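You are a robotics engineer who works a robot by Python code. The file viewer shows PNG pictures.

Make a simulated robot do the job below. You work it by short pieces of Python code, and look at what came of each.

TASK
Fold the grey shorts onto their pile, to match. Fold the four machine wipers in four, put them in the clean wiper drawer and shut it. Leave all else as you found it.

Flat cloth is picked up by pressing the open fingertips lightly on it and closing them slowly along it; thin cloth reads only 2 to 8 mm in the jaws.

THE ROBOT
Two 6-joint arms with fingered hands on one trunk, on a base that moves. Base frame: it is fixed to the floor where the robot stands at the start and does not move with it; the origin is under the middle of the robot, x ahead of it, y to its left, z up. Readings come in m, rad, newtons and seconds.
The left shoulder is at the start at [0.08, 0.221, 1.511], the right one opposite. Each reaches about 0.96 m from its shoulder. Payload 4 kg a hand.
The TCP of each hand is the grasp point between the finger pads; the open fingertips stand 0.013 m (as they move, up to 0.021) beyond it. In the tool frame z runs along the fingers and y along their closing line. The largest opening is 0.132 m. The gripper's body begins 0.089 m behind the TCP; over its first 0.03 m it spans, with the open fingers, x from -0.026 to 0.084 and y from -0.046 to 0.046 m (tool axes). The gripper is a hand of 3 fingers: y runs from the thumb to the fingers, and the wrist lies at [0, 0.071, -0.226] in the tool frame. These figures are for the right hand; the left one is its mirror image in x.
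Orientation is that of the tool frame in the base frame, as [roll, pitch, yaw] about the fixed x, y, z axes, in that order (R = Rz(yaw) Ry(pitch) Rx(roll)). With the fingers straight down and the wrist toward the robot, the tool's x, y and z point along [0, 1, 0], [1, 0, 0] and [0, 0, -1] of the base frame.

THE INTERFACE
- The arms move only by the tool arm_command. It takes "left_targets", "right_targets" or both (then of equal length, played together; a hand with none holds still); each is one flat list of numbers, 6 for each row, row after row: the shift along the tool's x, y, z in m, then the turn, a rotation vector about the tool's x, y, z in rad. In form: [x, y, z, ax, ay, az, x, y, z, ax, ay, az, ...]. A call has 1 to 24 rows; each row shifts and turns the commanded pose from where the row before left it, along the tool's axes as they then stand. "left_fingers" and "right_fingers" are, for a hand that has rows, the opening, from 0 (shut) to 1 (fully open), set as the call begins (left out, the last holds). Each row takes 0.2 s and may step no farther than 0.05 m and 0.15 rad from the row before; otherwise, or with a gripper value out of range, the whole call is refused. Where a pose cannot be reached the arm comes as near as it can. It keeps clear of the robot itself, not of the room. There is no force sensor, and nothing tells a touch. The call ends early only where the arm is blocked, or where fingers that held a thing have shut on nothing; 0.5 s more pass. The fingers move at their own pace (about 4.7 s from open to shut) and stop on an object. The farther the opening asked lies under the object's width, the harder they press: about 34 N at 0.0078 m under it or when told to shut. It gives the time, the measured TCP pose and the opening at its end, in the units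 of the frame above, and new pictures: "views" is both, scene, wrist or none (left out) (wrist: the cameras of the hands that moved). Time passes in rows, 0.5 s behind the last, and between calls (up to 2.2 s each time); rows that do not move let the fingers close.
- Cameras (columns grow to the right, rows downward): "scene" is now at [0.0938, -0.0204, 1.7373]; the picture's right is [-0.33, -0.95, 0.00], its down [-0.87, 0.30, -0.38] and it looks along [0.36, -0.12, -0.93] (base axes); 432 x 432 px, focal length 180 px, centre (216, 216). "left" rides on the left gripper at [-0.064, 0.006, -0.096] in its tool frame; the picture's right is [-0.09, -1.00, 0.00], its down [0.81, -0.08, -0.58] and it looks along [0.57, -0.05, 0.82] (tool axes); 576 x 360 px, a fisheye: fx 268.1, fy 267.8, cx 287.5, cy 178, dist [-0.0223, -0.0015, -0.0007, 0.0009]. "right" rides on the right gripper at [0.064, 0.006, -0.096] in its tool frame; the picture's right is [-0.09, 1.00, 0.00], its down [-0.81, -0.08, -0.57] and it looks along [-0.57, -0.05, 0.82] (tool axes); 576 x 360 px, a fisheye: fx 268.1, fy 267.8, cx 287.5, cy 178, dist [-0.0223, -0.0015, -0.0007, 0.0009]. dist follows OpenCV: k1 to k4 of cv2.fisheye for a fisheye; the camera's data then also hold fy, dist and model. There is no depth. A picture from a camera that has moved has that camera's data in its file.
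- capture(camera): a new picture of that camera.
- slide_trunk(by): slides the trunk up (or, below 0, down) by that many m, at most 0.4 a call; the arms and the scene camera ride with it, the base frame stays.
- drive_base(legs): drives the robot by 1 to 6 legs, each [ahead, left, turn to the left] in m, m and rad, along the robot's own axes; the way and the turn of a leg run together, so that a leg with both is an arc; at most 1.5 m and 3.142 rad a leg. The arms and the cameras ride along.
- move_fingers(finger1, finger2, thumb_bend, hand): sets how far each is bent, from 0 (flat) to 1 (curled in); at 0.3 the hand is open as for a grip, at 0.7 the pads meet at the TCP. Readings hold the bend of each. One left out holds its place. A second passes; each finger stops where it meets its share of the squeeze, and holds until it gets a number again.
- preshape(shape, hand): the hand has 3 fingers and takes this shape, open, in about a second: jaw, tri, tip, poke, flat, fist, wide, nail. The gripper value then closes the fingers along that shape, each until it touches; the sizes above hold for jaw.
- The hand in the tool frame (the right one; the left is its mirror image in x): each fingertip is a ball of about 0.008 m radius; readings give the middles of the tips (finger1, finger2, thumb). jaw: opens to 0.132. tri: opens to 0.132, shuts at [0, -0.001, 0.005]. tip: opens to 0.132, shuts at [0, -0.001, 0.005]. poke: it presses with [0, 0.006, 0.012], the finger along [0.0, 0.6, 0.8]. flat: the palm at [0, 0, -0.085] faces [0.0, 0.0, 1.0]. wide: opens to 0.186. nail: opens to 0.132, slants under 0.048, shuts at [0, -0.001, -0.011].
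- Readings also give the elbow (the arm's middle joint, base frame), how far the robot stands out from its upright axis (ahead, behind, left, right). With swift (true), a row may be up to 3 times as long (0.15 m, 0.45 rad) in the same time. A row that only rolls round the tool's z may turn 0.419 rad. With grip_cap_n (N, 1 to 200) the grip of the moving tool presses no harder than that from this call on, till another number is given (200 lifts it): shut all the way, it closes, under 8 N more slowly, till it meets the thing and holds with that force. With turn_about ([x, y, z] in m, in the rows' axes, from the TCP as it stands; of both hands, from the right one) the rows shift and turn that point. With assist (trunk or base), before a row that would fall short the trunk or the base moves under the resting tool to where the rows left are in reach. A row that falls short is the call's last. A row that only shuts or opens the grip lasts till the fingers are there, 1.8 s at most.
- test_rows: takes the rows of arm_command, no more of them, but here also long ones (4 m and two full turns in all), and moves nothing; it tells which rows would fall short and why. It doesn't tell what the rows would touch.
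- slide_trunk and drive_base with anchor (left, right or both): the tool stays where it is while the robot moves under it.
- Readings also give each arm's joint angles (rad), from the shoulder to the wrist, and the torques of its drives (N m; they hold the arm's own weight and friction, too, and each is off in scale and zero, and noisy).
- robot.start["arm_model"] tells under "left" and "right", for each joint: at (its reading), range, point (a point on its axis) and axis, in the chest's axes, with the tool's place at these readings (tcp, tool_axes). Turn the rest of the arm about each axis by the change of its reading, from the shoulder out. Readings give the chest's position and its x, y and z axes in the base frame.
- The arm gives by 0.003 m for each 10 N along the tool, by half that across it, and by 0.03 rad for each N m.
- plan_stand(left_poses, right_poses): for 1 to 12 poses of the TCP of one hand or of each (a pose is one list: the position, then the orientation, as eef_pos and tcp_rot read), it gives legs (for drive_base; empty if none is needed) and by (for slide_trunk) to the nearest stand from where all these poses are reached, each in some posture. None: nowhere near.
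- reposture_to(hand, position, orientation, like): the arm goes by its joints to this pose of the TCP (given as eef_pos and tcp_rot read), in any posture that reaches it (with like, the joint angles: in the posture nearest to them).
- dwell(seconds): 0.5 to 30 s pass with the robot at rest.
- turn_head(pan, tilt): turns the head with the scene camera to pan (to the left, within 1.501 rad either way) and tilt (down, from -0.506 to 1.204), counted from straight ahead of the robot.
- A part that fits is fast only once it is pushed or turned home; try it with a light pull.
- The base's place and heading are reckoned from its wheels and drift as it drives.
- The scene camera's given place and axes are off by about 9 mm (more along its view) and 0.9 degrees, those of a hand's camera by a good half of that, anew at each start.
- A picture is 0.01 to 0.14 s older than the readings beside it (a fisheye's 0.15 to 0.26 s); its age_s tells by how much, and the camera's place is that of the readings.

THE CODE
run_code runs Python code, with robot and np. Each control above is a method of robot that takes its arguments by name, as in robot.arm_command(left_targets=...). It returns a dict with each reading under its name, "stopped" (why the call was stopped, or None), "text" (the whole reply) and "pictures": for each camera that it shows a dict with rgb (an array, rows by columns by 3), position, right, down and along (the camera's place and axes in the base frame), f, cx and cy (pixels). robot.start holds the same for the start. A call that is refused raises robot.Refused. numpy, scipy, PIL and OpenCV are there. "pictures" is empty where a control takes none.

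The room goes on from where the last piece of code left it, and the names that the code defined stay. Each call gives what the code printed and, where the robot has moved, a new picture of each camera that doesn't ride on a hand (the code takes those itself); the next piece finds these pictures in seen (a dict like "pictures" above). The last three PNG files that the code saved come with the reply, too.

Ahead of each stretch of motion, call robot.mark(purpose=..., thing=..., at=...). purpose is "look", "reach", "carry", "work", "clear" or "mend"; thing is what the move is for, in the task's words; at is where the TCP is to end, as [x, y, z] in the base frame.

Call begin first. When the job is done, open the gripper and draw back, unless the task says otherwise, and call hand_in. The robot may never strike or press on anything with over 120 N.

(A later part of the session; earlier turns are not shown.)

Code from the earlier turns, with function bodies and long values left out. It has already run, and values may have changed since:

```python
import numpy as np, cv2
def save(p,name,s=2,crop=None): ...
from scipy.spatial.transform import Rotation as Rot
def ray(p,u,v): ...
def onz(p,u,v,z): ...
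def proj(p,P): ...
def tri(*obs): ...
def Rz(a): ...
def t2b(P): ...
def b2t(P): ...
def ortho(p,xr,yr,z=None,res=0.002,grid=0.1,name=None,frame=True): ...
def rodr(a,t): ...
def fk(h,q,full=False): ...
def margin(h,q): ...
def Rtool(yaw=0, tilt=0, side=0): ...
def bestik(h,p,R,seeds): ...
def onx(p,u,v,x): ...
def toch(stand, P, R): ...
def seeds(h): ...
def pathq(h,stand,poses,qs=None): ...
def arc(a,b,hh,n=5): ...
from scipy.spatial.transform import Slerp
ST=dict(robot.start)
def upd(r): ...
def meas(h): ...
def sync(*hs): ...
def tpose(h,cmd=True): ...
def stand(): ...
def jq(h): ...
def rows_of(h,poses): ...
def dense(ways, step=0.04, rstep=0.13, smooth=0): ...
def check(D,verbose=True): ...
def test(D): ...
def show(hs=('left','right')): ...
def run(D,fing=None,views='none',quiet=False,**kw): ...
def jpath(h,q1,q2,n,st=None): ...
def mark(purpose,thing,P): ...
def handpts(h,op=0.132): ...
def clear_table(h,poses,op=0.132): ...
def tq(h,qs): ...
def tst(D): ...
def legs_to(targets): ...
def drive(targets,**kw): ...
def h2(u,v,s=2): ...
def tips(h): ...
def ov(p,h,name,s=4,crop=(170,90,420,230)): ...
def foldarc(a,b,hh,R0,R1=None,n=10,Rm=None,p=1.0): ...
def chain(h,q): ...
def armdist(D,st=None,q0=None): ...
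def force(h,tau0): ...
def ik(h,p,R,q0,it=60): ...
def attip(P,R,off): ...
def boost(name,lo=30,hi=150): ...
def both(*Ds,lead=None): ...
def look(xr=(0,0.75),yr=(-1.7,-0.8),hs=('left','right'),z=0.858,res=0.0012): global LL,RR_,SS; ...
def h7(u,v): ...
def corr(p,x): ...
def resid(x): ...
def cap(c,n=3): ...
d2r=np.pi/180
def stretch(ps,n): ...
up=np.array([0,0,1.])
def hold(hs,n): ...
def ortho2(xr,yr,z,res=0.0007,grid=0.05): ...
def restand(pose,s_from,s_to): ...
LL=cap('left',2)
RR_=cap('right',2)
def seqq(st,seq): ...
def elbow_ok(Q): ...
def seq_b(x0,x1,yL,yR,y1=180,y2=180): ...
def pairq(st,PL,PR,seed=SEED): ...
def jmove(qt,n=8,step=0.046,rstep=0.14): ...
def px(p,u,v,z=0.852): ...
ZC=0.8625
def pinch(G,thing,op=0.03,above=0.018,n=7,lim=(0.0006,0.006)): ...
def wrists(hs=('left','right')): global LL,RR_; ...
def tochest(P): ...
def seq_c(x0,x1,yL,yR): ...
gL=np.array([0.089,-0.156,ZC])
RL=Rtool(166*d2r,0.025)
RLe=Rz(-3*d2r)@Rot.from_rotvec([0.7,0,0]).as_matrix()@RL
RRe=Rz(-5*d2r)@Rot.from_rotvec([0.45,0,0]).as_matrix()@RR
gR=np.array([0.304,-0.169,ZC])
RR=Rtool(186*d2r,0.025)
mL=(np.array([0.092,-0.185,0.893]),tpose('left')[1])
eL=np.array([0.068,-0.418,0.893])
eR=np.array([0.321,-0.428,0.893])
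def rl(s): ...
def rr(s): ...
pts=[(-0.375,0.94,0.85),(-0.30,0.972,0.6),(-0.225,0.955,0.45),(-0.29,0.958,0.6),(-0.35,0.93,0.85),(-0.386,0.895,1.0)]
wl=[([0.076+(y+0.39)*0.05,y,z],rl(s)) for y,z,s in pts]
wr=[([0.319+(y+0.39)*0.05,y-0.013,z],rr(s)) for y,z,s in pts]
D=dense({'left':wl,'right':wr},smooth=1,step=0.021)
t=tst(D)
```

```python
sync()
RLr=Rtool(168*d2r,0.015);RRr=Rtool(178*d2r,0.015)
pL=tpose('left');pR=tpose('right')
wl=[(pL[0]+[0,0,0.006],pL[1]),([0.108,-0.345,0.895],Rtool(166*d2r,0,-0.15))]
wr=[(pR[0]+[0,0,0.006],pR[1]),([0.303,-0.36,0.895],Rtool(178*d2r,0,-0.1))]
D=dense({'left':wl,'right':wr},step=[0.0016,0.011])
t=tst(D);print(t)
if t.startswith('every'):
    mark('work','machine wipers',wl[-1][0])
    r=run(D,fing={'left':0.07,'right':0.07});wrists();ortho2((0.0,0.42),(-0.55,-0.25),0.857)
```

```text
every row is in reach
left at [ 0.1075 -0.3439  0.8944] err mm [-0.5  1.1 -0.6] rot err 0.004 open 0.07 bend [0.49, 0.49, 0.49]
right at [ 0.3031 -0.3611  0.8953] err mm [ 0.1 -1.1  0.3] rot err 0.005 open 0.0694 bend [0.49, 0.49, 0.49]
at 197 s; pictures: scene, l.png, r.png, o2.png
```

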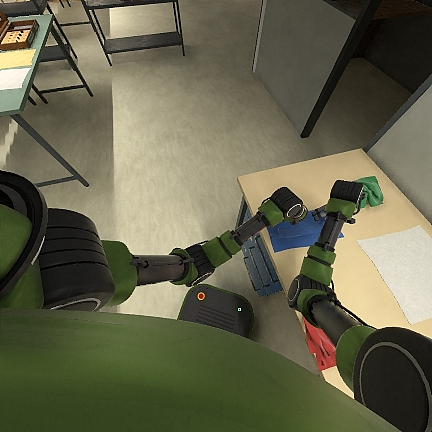

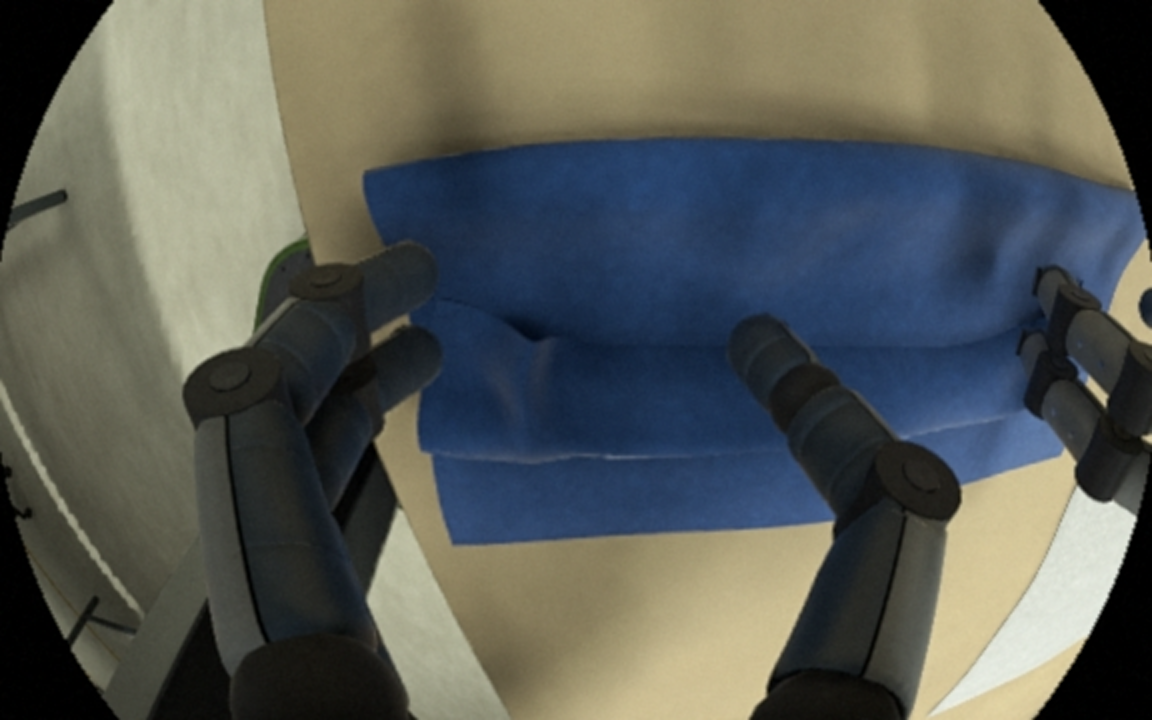

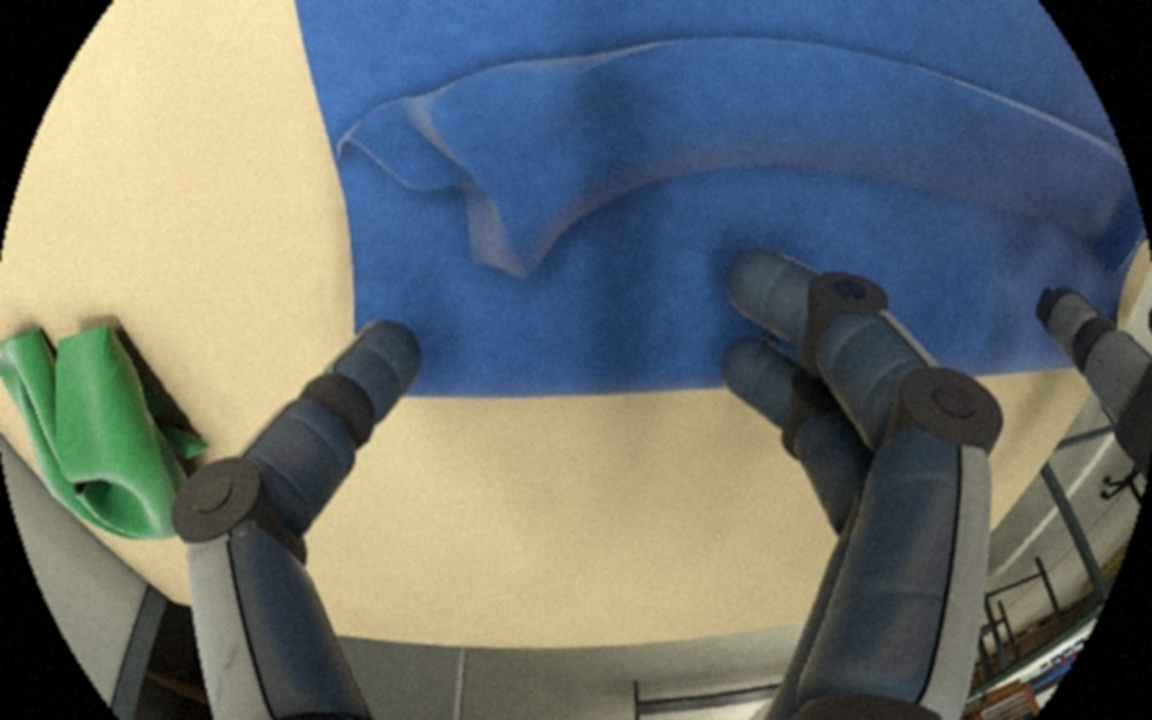

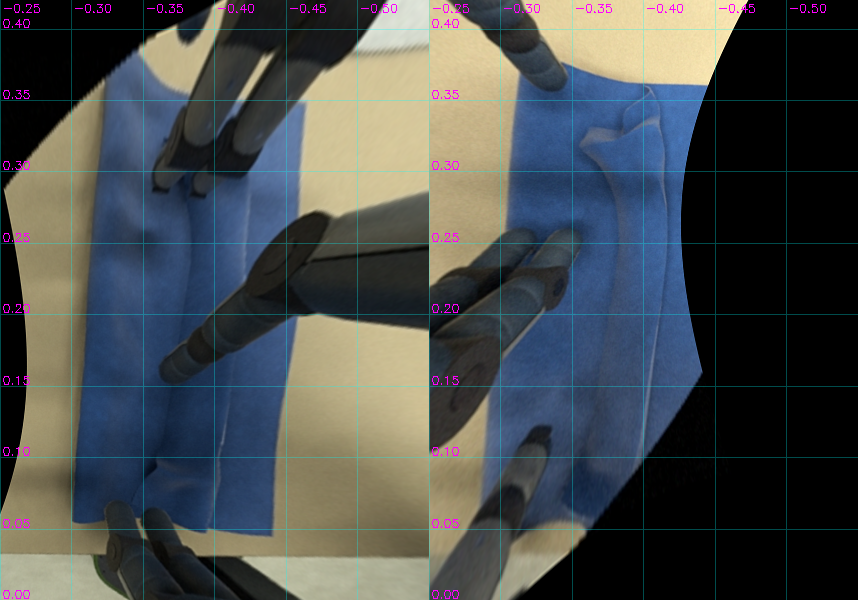

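```python
sync()
zr=0.8698
RLr=Rtool(174*d2r,0.015);RRr=Rtool(177*d2r,0.015)
wl=[([0.112,-0.335,zr+0.004],RLr),([0.112,-0.345,zr],RLr),([0.106,-0.465,zr],Rtool(166*d2r,0.015))]
wr=[([0.295,-0.352,zr+0.004],RRr),([0.295,-0.362,zr],RRr),([0.289,-0.482,zr],RRr)]
D=dense({'left':wl,'right':wr},step=[0.009,0.008,0.012])
ok=check(D);t=tst(D);print(t)
if ok and t.startswith('every'):
    mark('work','machine wipers',wl[-1][0])
    r=run(D);look(xr=(-0.05,0.5),yr=(-0.65,-0.1),z=0.853,res=0.0008)
```

```text
left 16 rows, min margin 0.181 at 15, max dq 0.06 end q [-0.9   0.32  0.    1.58  0.21 -1.25  2.82]
right 16 rows, min margin 0.527 at 2, max dq 0.06 end q [ 0.28  0.07  0.    1.91 -0.45 -1.46 -2.46]
every row is in reach
left at [ 0.1055 -0.4655  0.8696] err mm [-0.5 -0.5 -0.2] rot err 0.005 open 0.07 bend [0.49, 0.49, 0.49]
right at [ 0.2891 -0.4813  0.8697] err mm [ 0.1  0.7 -0.1] rot err 0.006 open 0.0694 bend [0.49, 0.49, 0.49]
at 202 s; pictures: scene, l.png, r.png, o.png
```

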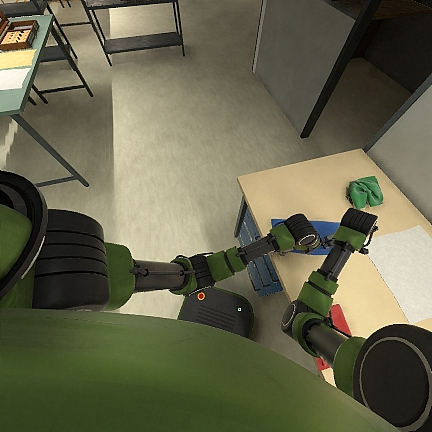

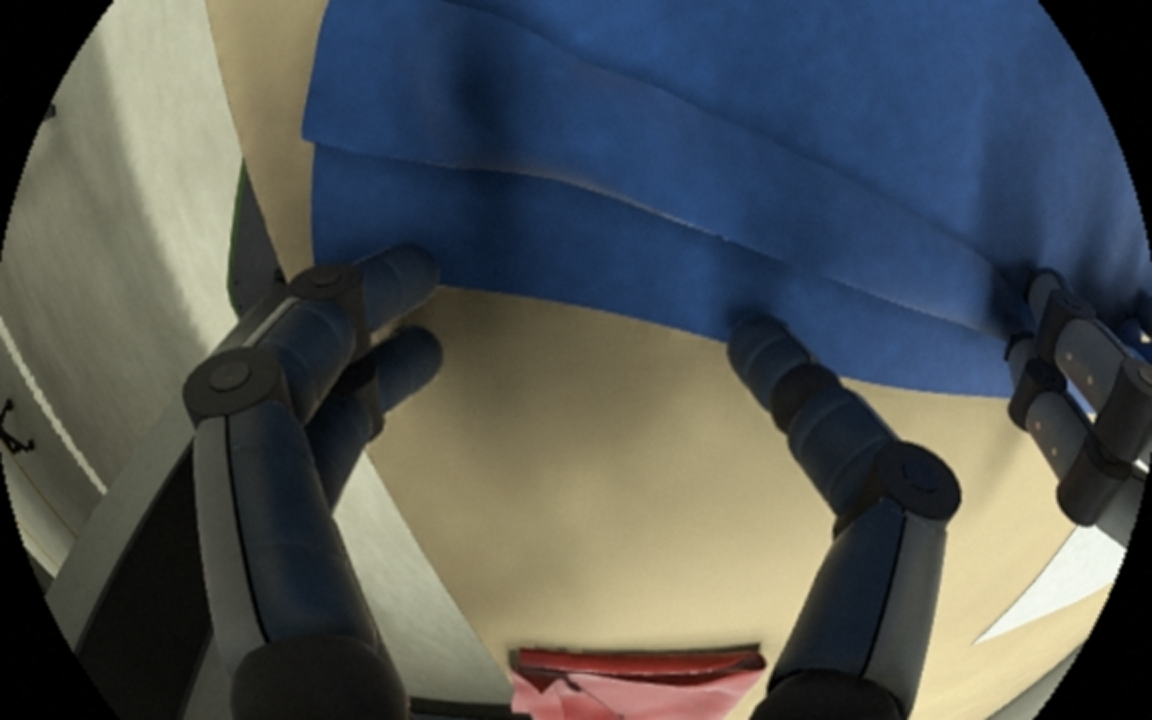

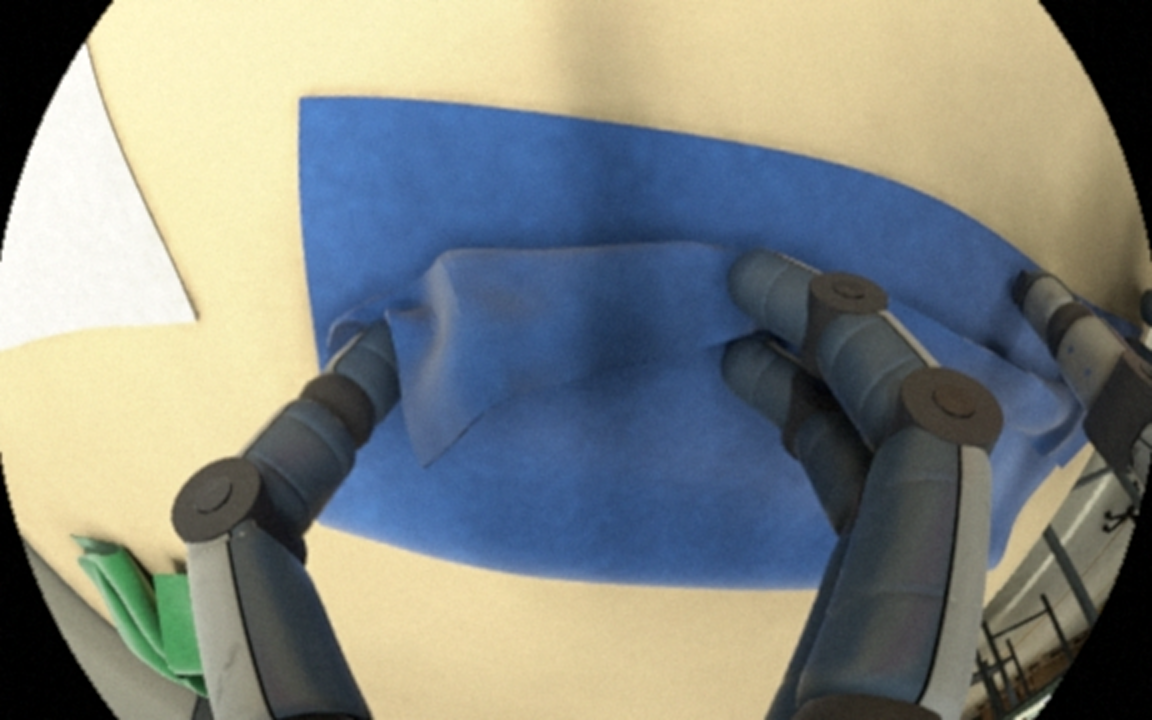

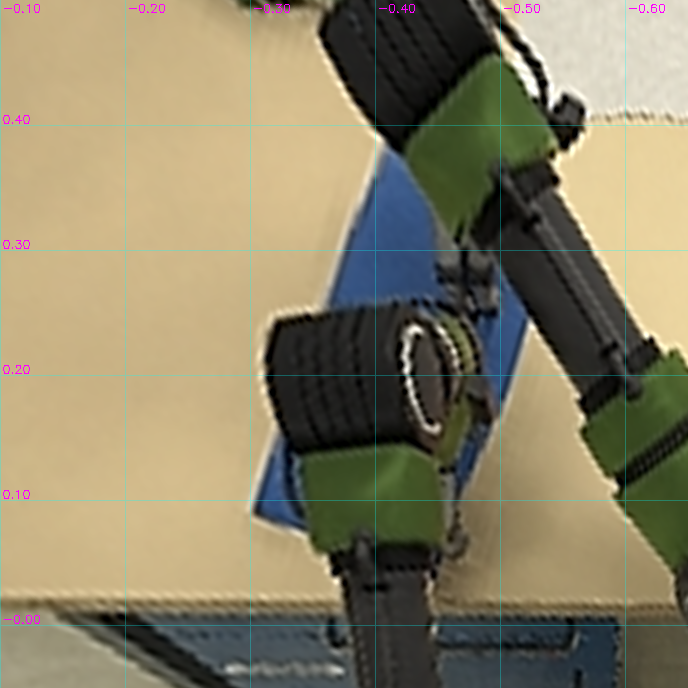

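```python
sync()
pL=tpose('left');pR=tpose('right')
RL=Rtool(158*d2r,0.025);RR=Rtool(161*d2r,0.025)
wl=[(pL[0]+[0,0.008,0.015],pL[1]),([0.11,-0.39,0.915],RL),([0.1175,-0.335,0.92],RL)]
wr=[(pR[0]+[0.003,0.018,0.008],pR[1]),([0.315,-0.435,0.915],Rtool(168*d2r)),([0.345,-0.415,0.92],RR)]
D=dense({'left':wl,'right':wr},step=[0.008,0.025,0.025])
ok=check(D);t=tst(D);print(t)
if ok and t.startswith('every'):
    mark('mend','machine wipers',wl[-1][0])
    r=run(D,fing={'left':0.036,'right':0.036});wrists();ortho2((0.0,0.45),(-0.6,-0.25),0.855)
```

```text
left 9 rows, min margin 0.181 at 0, max dq 0.09 end q [-0.65  0.47  0.    1.5   0.43 -1.44  2.48]
right 9 rows, min margin 0.355 at 8, max dq 0.05 end q [ 0.23  0.37  0.    1.65 -0.59 -1.65 -2.22]
every row is in reach
STOP stopped in row 9 (right hand): the held thing left the tool; the commanded pose is now the measured one time_s: 203.6
left_eef_pos: [0.4973, -0.1583, 0.9184]
left_tcp_rot: [3.121, -0.005, -1.6]
left_opening: 0.0357
left_shape: jaw
left_bend: [0.59, 0.59, 0.59]
left_fingertips: [[-0.0124, 0.026, 0.0055], [0.012, 0.0262, 0.0047], [-0.0002, -0.0272, 0.0043]]
left_joint angles: [-0.665, 0.443, 0.0, 1.546, 0.424, -1.45, 2.505]
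left_joint torques: [-1.03, 15.59, 2.07, 9.22, 0.36, 0.31, -0.29]
left_elbow: [0.173, -0.363, 1.043]
right_eef_pos: [0.7301, -0.15, 0.9194]
right_tcp_rot: [3.124, 0.0, -1.517]
right_opening: 0.0354
right_shape: jaw
right_bend: [0.6, 0.6, 0.59]
right_fingertips: [[0.0114, 0.0248
left at [ 0.1164 -0.3477  0.9184] err mm [ -1.1 -12.7  -1.6] rot err 0.007 open 0.0357 bend [0.59, 0.59, 0.59]
right at [ 0.3375 -0.421   0.9194] err mm [-7.5 -6.  -0.6] rot err 0.030 open 0.0354 bend [0.6, 0.6, 0.59]
at 204 s; pictures: scene, l.png, r.png, o2.png
```

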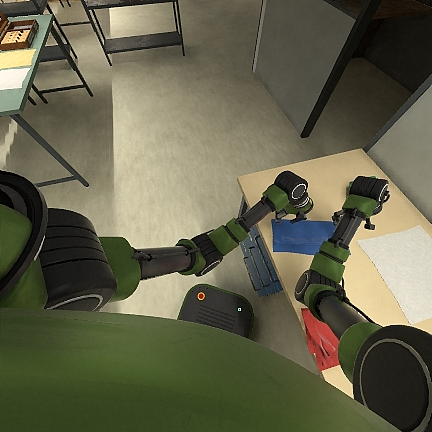

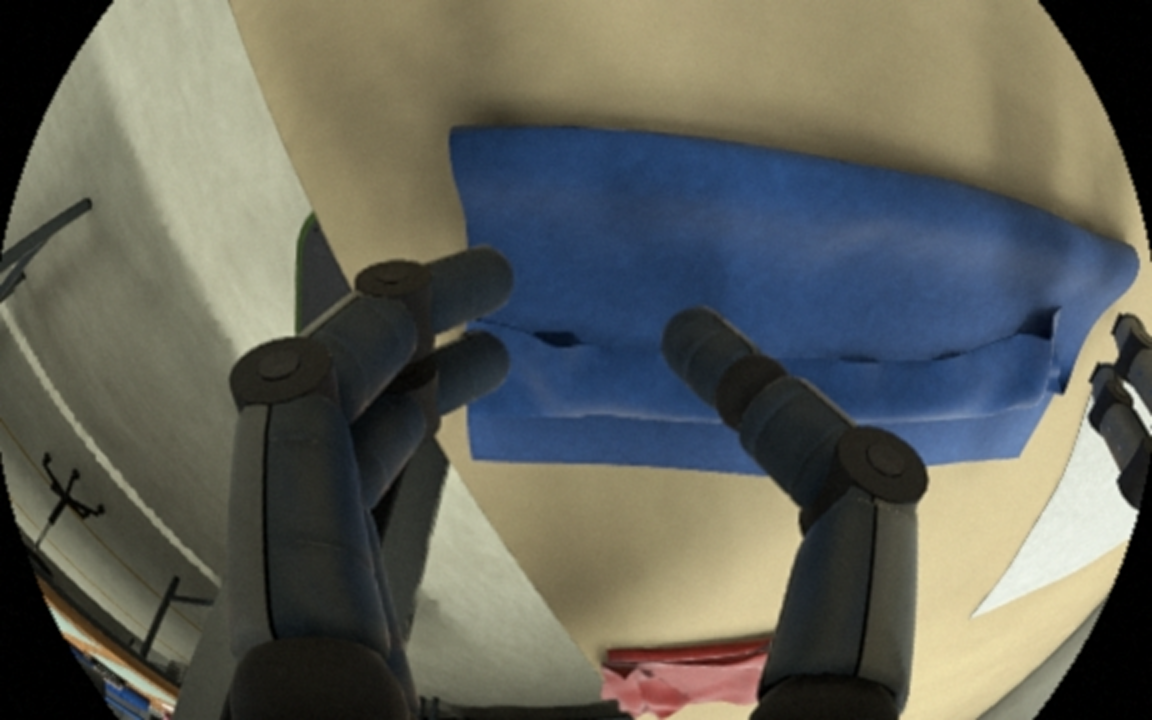

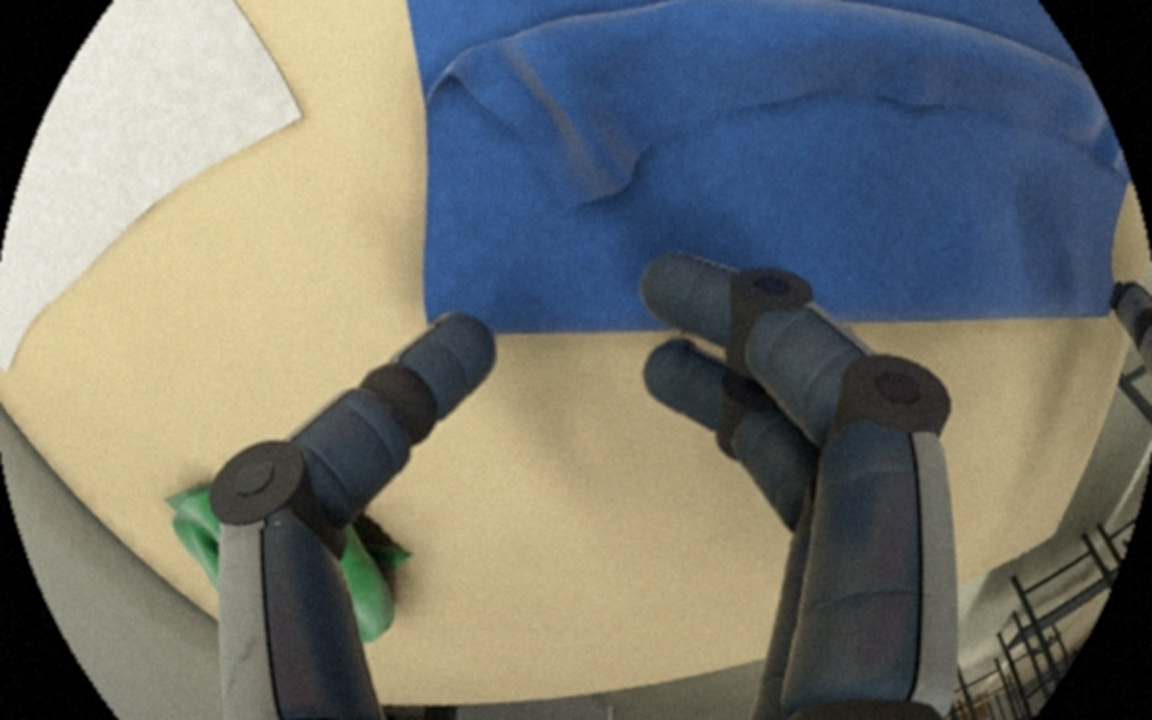

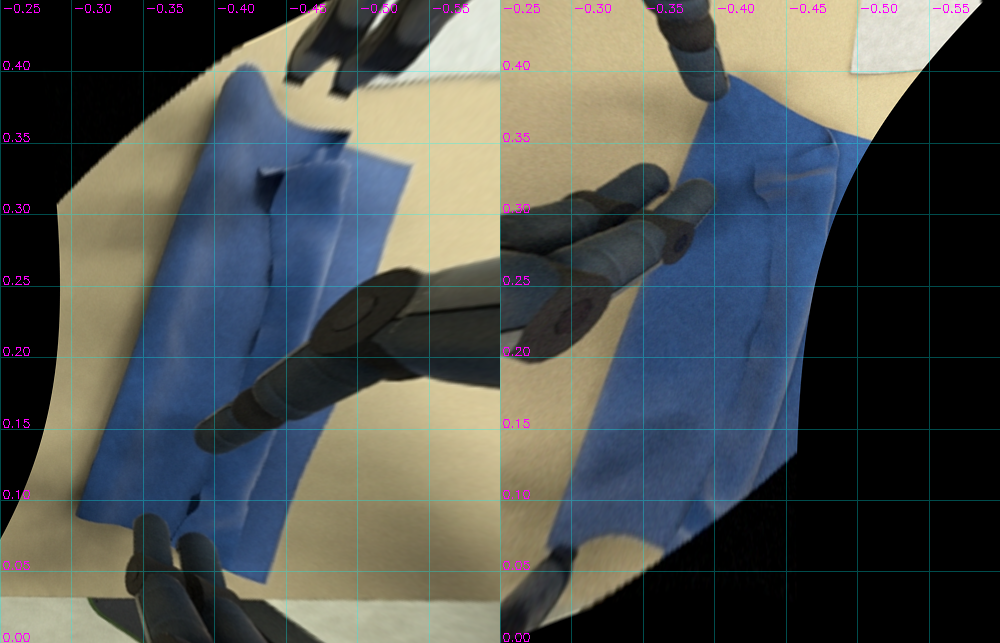

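```python
sync()
gL=np.array([0.121,-0.333,0.8633]);gR=np.array([0.357,-0.413,0.8633])
RL=Rtool(160*d2r,0.025);RR=Rtool(162*d2r,0.025)
hgL=(np.array([0.10,-0.46,1.055]),Rtool(165*d2r,-0.15,-0.25));hgR=(np.array([0.345,-0.475,1.055]),Rtool(177*d2r,-0.15,-0.25))
wl=[(gL+[-0.003,-0.012,0.04],RL),(gL+[-0.012,-0.06,0.125],Rtool(162*d2r,-0.1,-0.15)),hgL]
wr=[(gR+[-0.003,-0.01,0.04],RR),(gR+[-0.01,-0.045,0.125],Rtool(168*d2r,-0.1,-0.15)),hgR]
Dall=dense({'left':[(gL,RL)]+wl,'right':[(gR,RR)]+wr},smooth=1)
ok=check(Dall);t=tst(Dall);print(t,armdist(Dall).min())
if ok and t.startswith('every'):
    if pinch({'left':(gL,RL),'right':(gR,RR)},'machine wipers',op=0.037,n=8):
        mark('mend','machine wipers',hgL[0])
        r=run(dense({'left':wl,'right':wr},smooth=1,step=0.022))
    wrists();SS=cap('scene');save(SS,'s.png',7,(240,160,390,290))
```

```text
left 8 rows, min margin 0.190 at 7, max dq 0.15 end q [-0.98  0.38  0.    2.02  0.01 -1.53  2.81]
right 8 rows, min margin 0.369 at 7, max dq 0.15 end q [ 0.41  0.28  0.    2.2  -0.29 -1.63 -2.59]
every row is in reach 0.12467863362722409
left at [ 0.121  -0.3328  0.8659] err mm [-0.   0.2  2.6] rot err 0.006 open 0.0371 bend [0.59, 0.59, 0.59]
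right at [ 0.357  -0.4131  0.8661] err mm [-0.  -0.1  2.8] rot err 0.005 open 0.0367 bend [0.59, 0.59, 0.59]
left at [ 0.1215 -0.3331  0.8656] err mm [ 0.5 -0.1  2.3] rot err 0.006 open 0.0014 bend [0.73, 0.72, 0.66]
right at [ 0.3568 -0.4131  0.8635] err mm [-0.2 -0.1  0.2] rot err 0.003 open 0.0 bend [0.77, 0.74, 0.76]
left at [ 0.0994 -0.4599  1.0556] err mm [-0.6  0.1  0.6] rot err 0.005 open 0.001 bend [0.73, 0.74, 0.67]
right at [ 0.3444 -0.4749  1.0551] err mm [-0.6  0.1  0.1] rot err 0.003 open 0.0 bend [0.77, 0.69, 0.8]
at 214 s; pictures: scene, l.png, r.png, s.png
```

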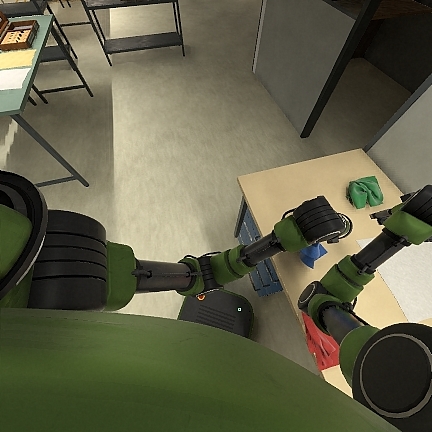

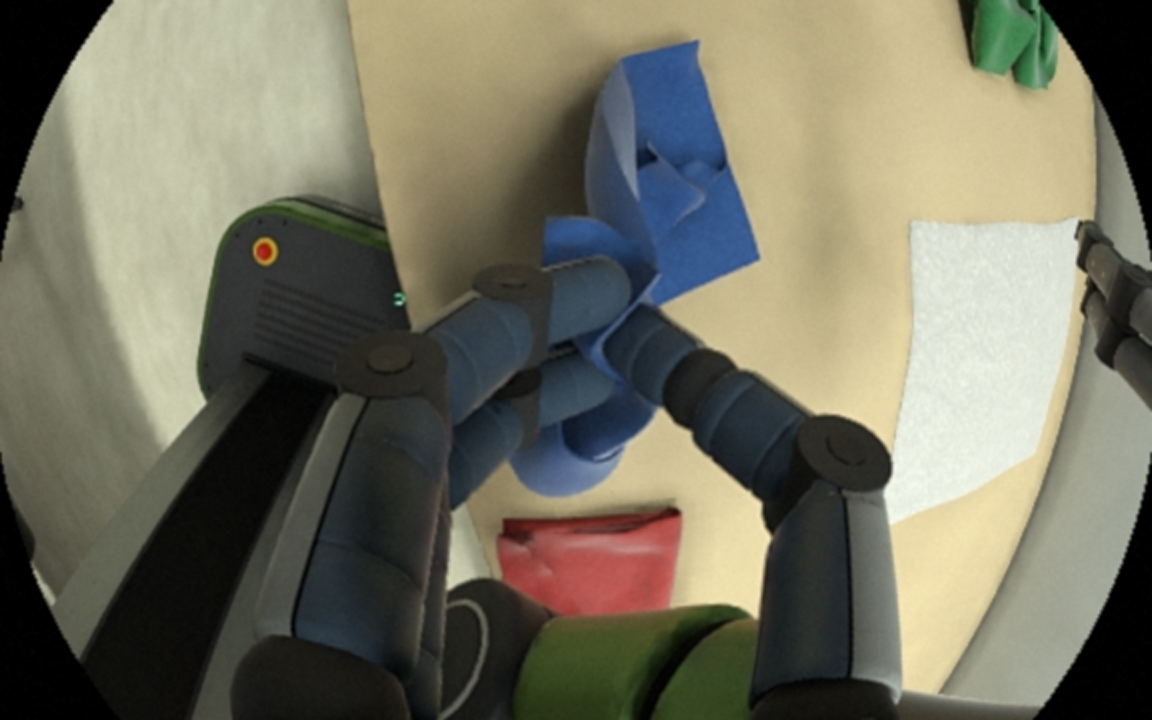

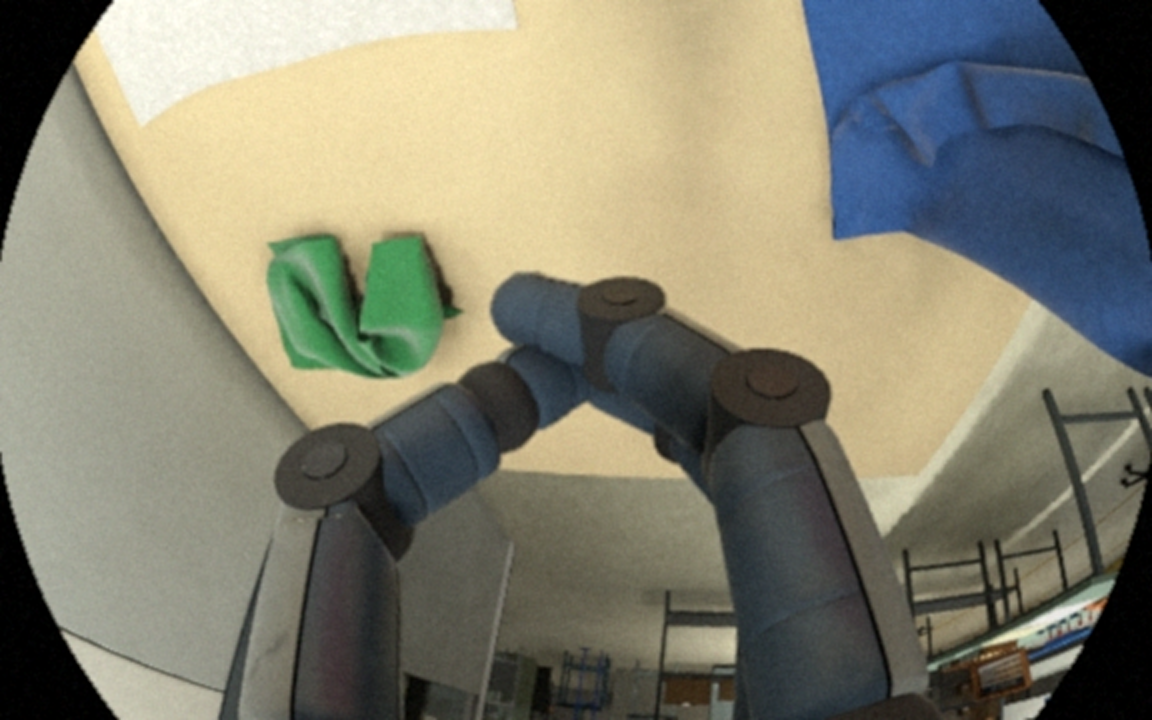

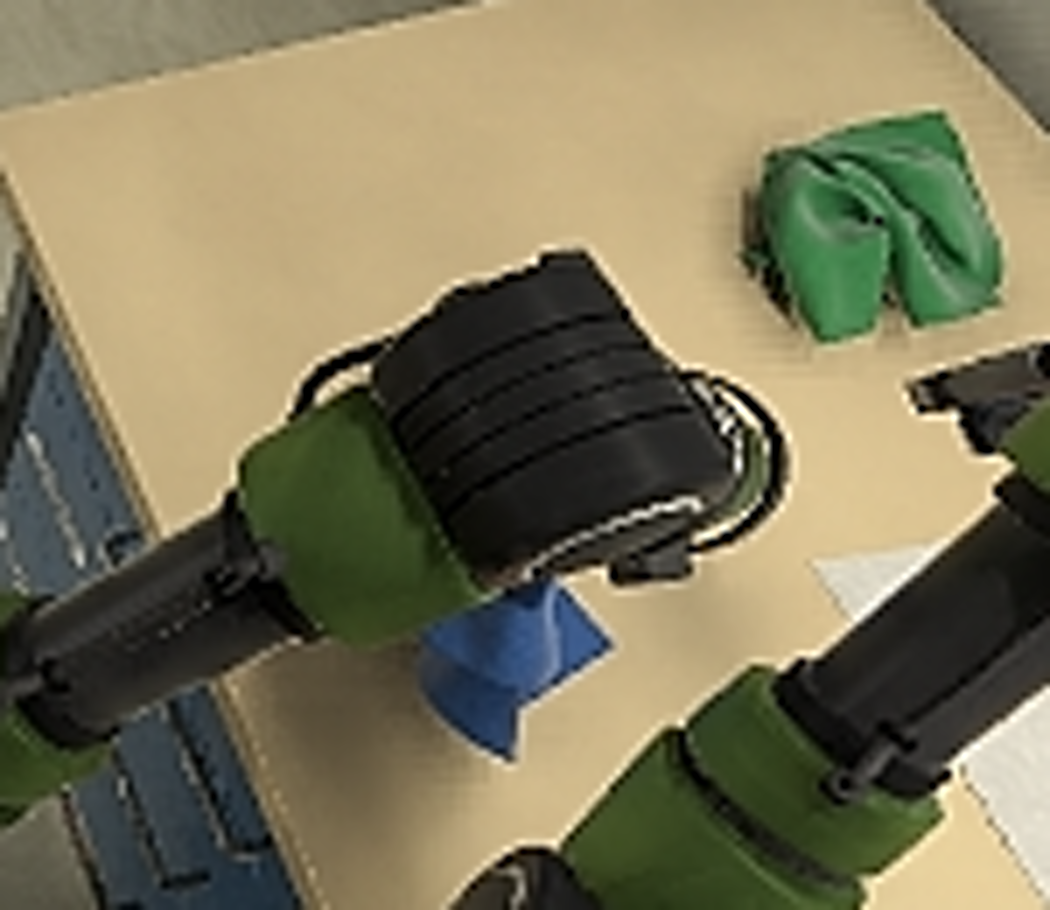

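```python
G1=dict(RR_)
print('fold corner',px(RR_,835,238,0.858),px(LL,697,42,0.858),b2t(tri((RR_,*h2(835,238)),(LL,*h2(697,42)))[0]))
print('free corner',px(LL,759,259),'fold',px(RR_,905,232,0.86),px(LL,623,58,0.86))
save(cap('right',4),'g.png',8,(120,100,245,205))
```

```text
fold corner [ 0.2193 -0.3556  0.858 ] [ 0.2258 -0.3667  0.858 ] [ 0.2225 -0.3665  0.8691]
free corner [ 0.2535 -0.5115  0.852 ] fold [ 0.1709 -0.3649  0.86  ] [ 0.1774 -0.3739  0.86  ]
at 214 s; pictures: g.png
```

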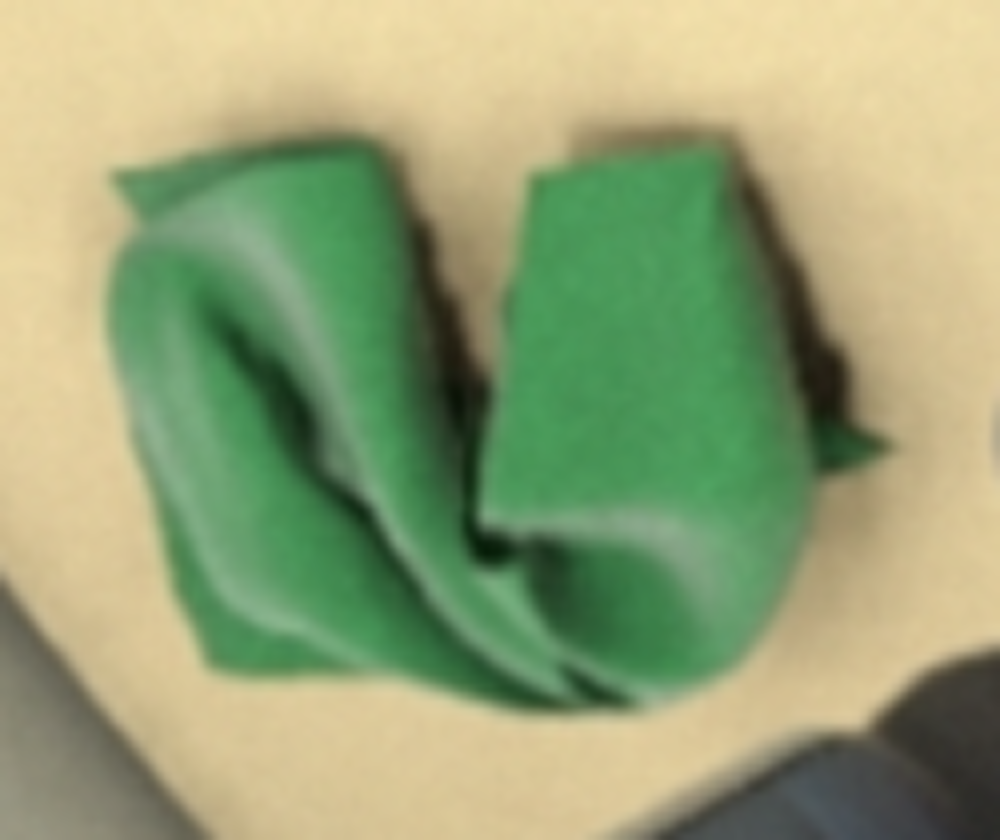

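```python
sync()
mL=(np.array([-0.015,-0.405,0.925]),Rtool(168*d2r,-0.2,-0.05))
hR=(np.array([0.195,-0.395,0.925]),Rtool(187*d2r,0.025))
wl=[([0.04,-0.43,0.995],Rtool(166*d2r,-0.2,-0.15)),mL,mL];wr=[([0.31,-0.44,1.01],Rtool(180*d2r,-0.1,-0.15)),([0.24,-0.41,0.955],Rtool(185*d2r)),hR]
D=dense({'left':wl,'right':wr},smooth=1,step=0.025)
ok=check(D);t=tst(D);print(t,armdist(D).min())
if ok and t.startswith('every'):
    mark('mend','machine wipers',hR[0])
    r=run(D,fing={'right':0.038});wrists();ortho2((-0.05,0.35),(-0.6,-0.25),0.857)
```

```text
left 10 rows, min margin 0.191 at 0, max dq 0.06 end q [-0.69 -0.05  0.    2.16  0.36 -1.28  2.68]
right 10 rows, min margin 0.327 at 7, max dq 0.05 end q [-0.02  0.12  0.    2.02 -0.5  -1.66 -2.43]
every row is in reach 0.13356188749386938
left at [-0.0159 -0.4044  0.9247] err mm [-0.9  0.6 -0.3] rot err 0.008 open 0.001 bend [0.73, 0.74, 0.67]
right at [ 0.1948 -0.3955  0.9251] err mm [-0.2 -0.5  0.1] rot err 0.004 open 0.0391 bend [0.59, 0.59, 0.58]
at 216 s; pictures: scene, l.png, r.png, o2.png
```

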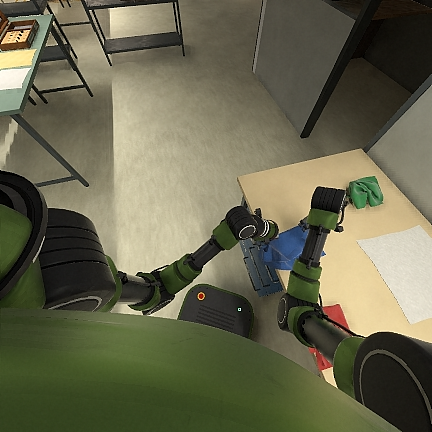

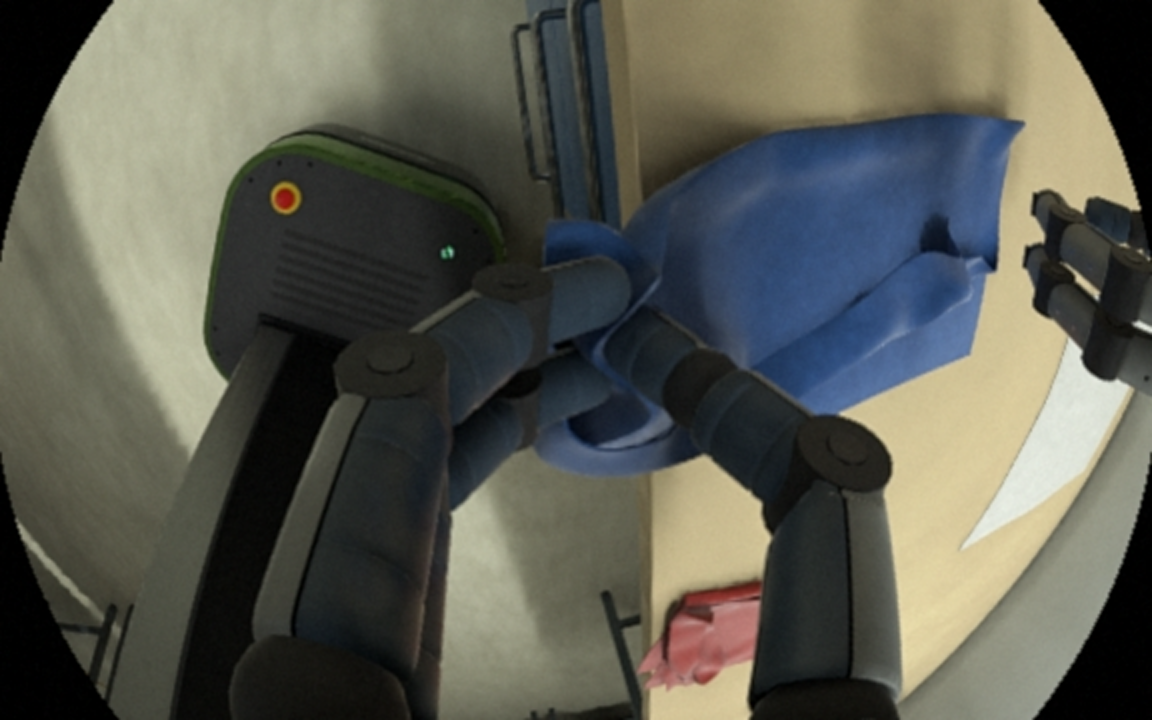

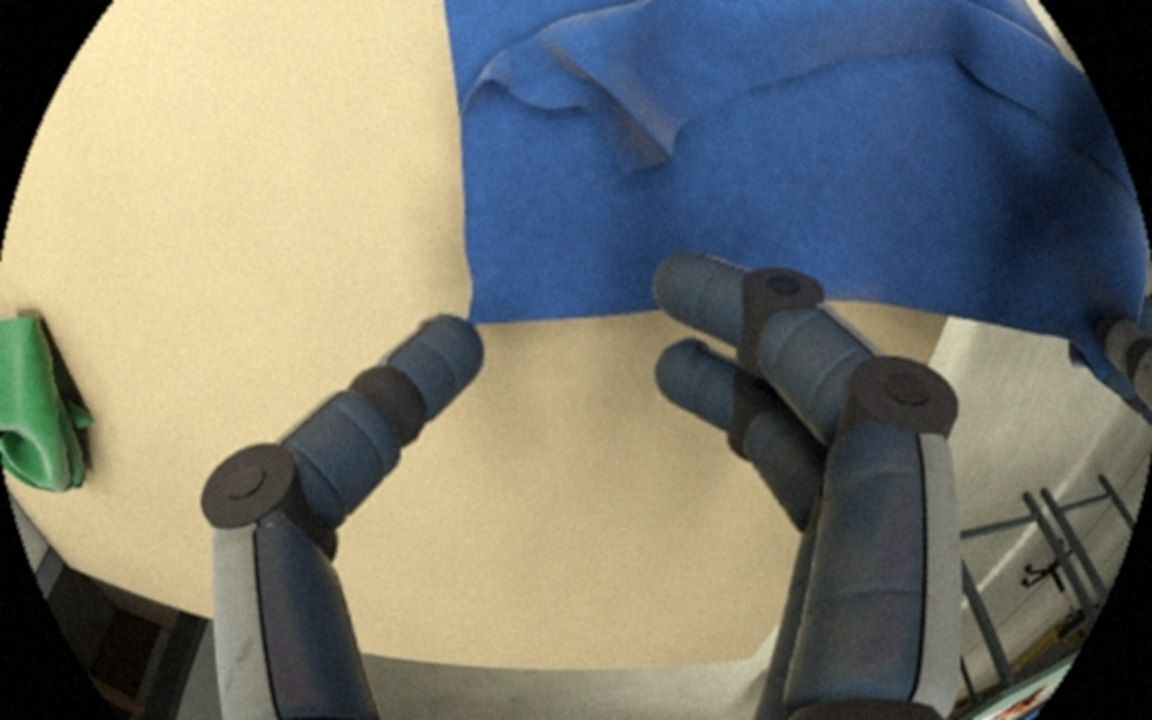

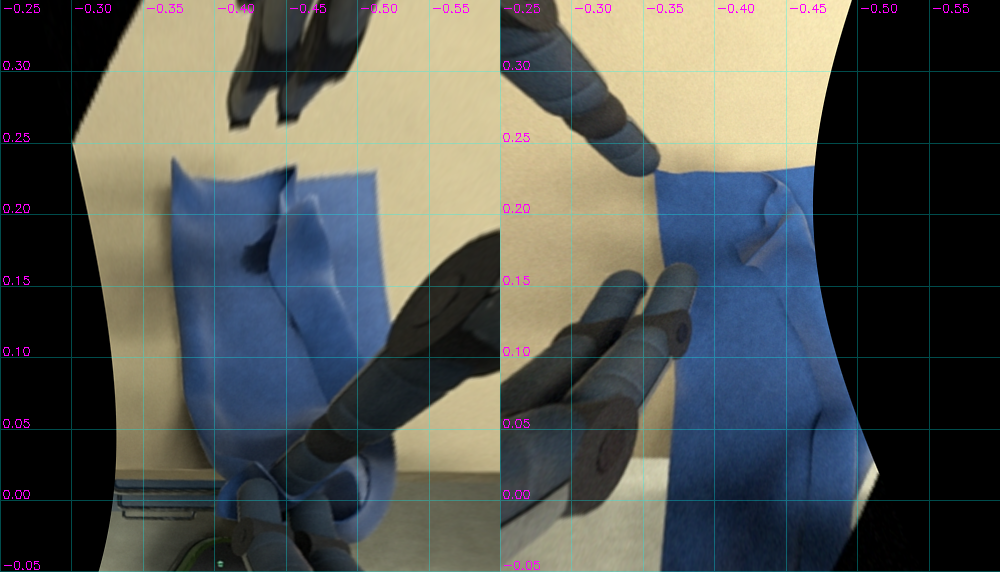

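```python
def pinch(G,thing,op=0.04,above=0.018,lim=(0.0006,0.006),comp=None,purpose='work',extra=None):
    D=dense({h:[(G[h][0]+above*up,G[h][1]),G[h]] for h in G},step=[0.03,0.006])
    t=tst(D)
    if not t.startswith('every'): print(t);return False
    mark('reach' if purpose!='mend' else 'mend',thing,list(G.values())[0][0])
    r=run(D,fing={h:op for h in G})
    if r.get('bad'): return False
    errs={h:(tpose(h,False)[0]-tpose(h)[0])[2] for h in G}
    if not all(lim[0]<e<lim[1] for e in errs.values()): print('touch?',errs);return False
    mark(purpose,thing,list(G.values())[0][0])
    k=int(round(op/0.0056));D={}
    for h in G:
        y=G[h][1][:,1].copy();y[2]=0;v=y*(comp or {}).get(h,0)*op/2
        D[h]=[(G[h][0]+v*min(1,(i+1)/k),G[h][1]) for i in range(k+2)]
    r=run(D,fing={h:0 for h in G})
    held={h:(tpose(h,False)[0]-tpose(h)[0])[2]>0.001 and max(ST[h+'_bend'])<0.76 for h in G};print('held?',held)
    return not r.get('bad') and all(held.values())
sync('right')
gR=np.array([0.188,-0.391,0.8633]);RR=Rtool(184*d2r,0.025)
okp=pinch({'right':(gR,RR)},'machine wipers',op=0.042,comp={'right':0.6},purpose='mend');wrists()
```

```text
right at [ 0.1884 -0.3911  0.8662] err mm [ 0.4 -0.1  2.9] rot err 0.006 open 0.0411 bend [0.58, 0.57, 0.58]
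right at [ 0.1754 -0.3917  0.8657] err mm [-0.1  0.2  2.4] rot err 0.005 open 0.0 bend [0.72, 0.72, 0.73]
held? {'right': True}
at 221 s; pictures: scene, l.png, r.png
```

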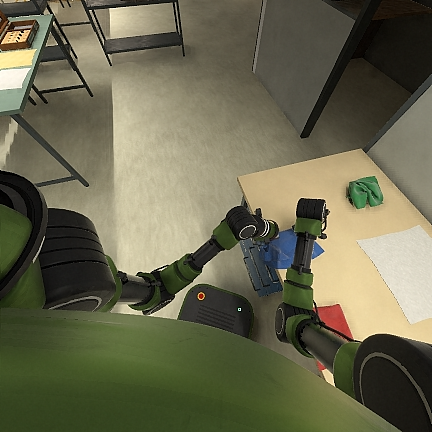

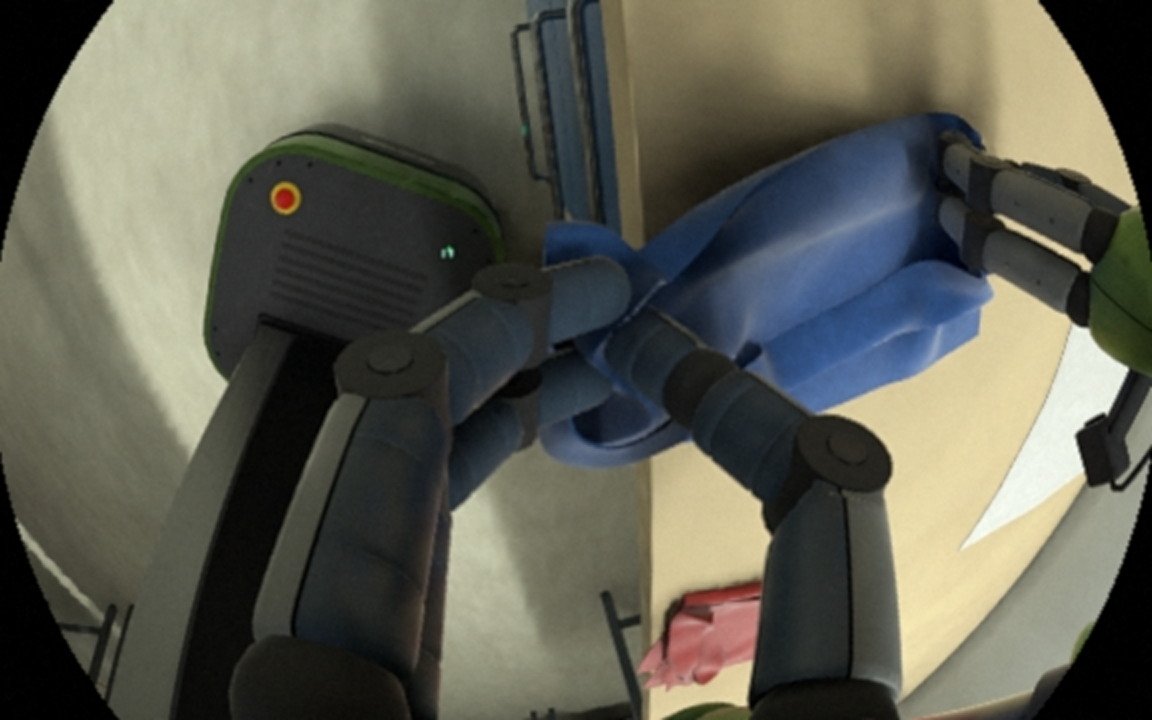

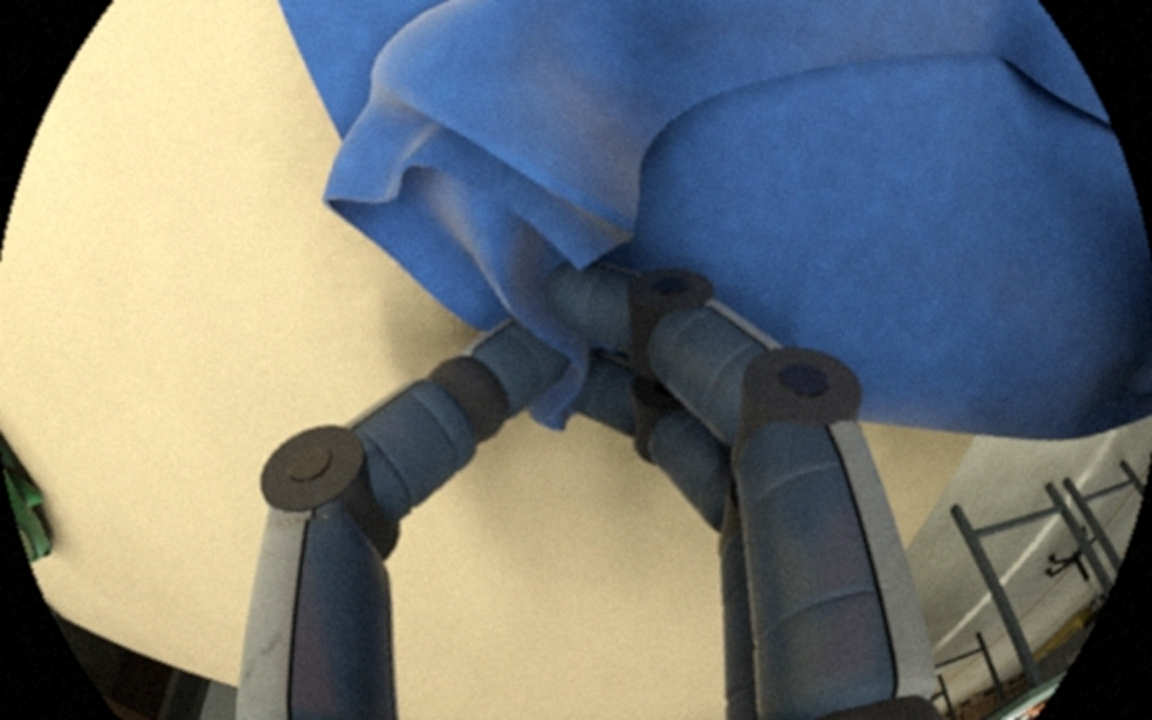

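```python
pL=tpose('left');pR=tpose('right')
hgL=(np.array([0.115,-0.46,1.06]),Rtool(165*d2r,-0.15,-0.25));hgR=(np.array([0.328,-0.462,1.06]),Rtool(180*d2r,-0.15,-0.25))
wl=[([0.0,-0.41,0.96],pL[1]),([0.05,-0.435,1.02],Rtool(166*d2r,-0.15,-0.15)),hgL]
wr=[([0.2,-0.40,0.93],pR[1]),([0.262,-0.432,1.01],Rtool(182*d2r,-0.1,-0.15)),hgR]
D=dense({'left':wl,'right':wr},smooth=1,step=0.022)
ok=check(D);t=tst(D);print(t,armdist(D).min())
if ok and t.startswith('every'):
    mark('mend','machine wipers',hgL[0])
    r=run(D);wrists();SS=cap('scene');save(SS,'s.png',7,(240,160,390,290))
```

```text
left 13 rows, min margin 0.190 at 11, max dq 0.04 end q [-0.98  0.42  0.    1.97  0.01 -1.52  2.81]
right 13 rows, min margin 0.318 at 3, max dq 0.05 end q [ 0.37  0.27  0.    2.23 -0.28 -1.65 -2.6 ]
every row is in reach 0.10647270373533364
left at [ 0.1166 -0.4613  1.0605] err mm [ 1.6 -1.3  0.5] rot err 0.006 open 0.0007 bend [0.73, 0.74, 0.67]
right at [ 0.3272 -0.4624  1.0602] err mm [-0.8 -0.4  0.2] rot err 0.006 open 0.0 bend [0.72, 0.72, 0.73]
at 225 s; pictures: scene, l.png, r.png, s.png
```

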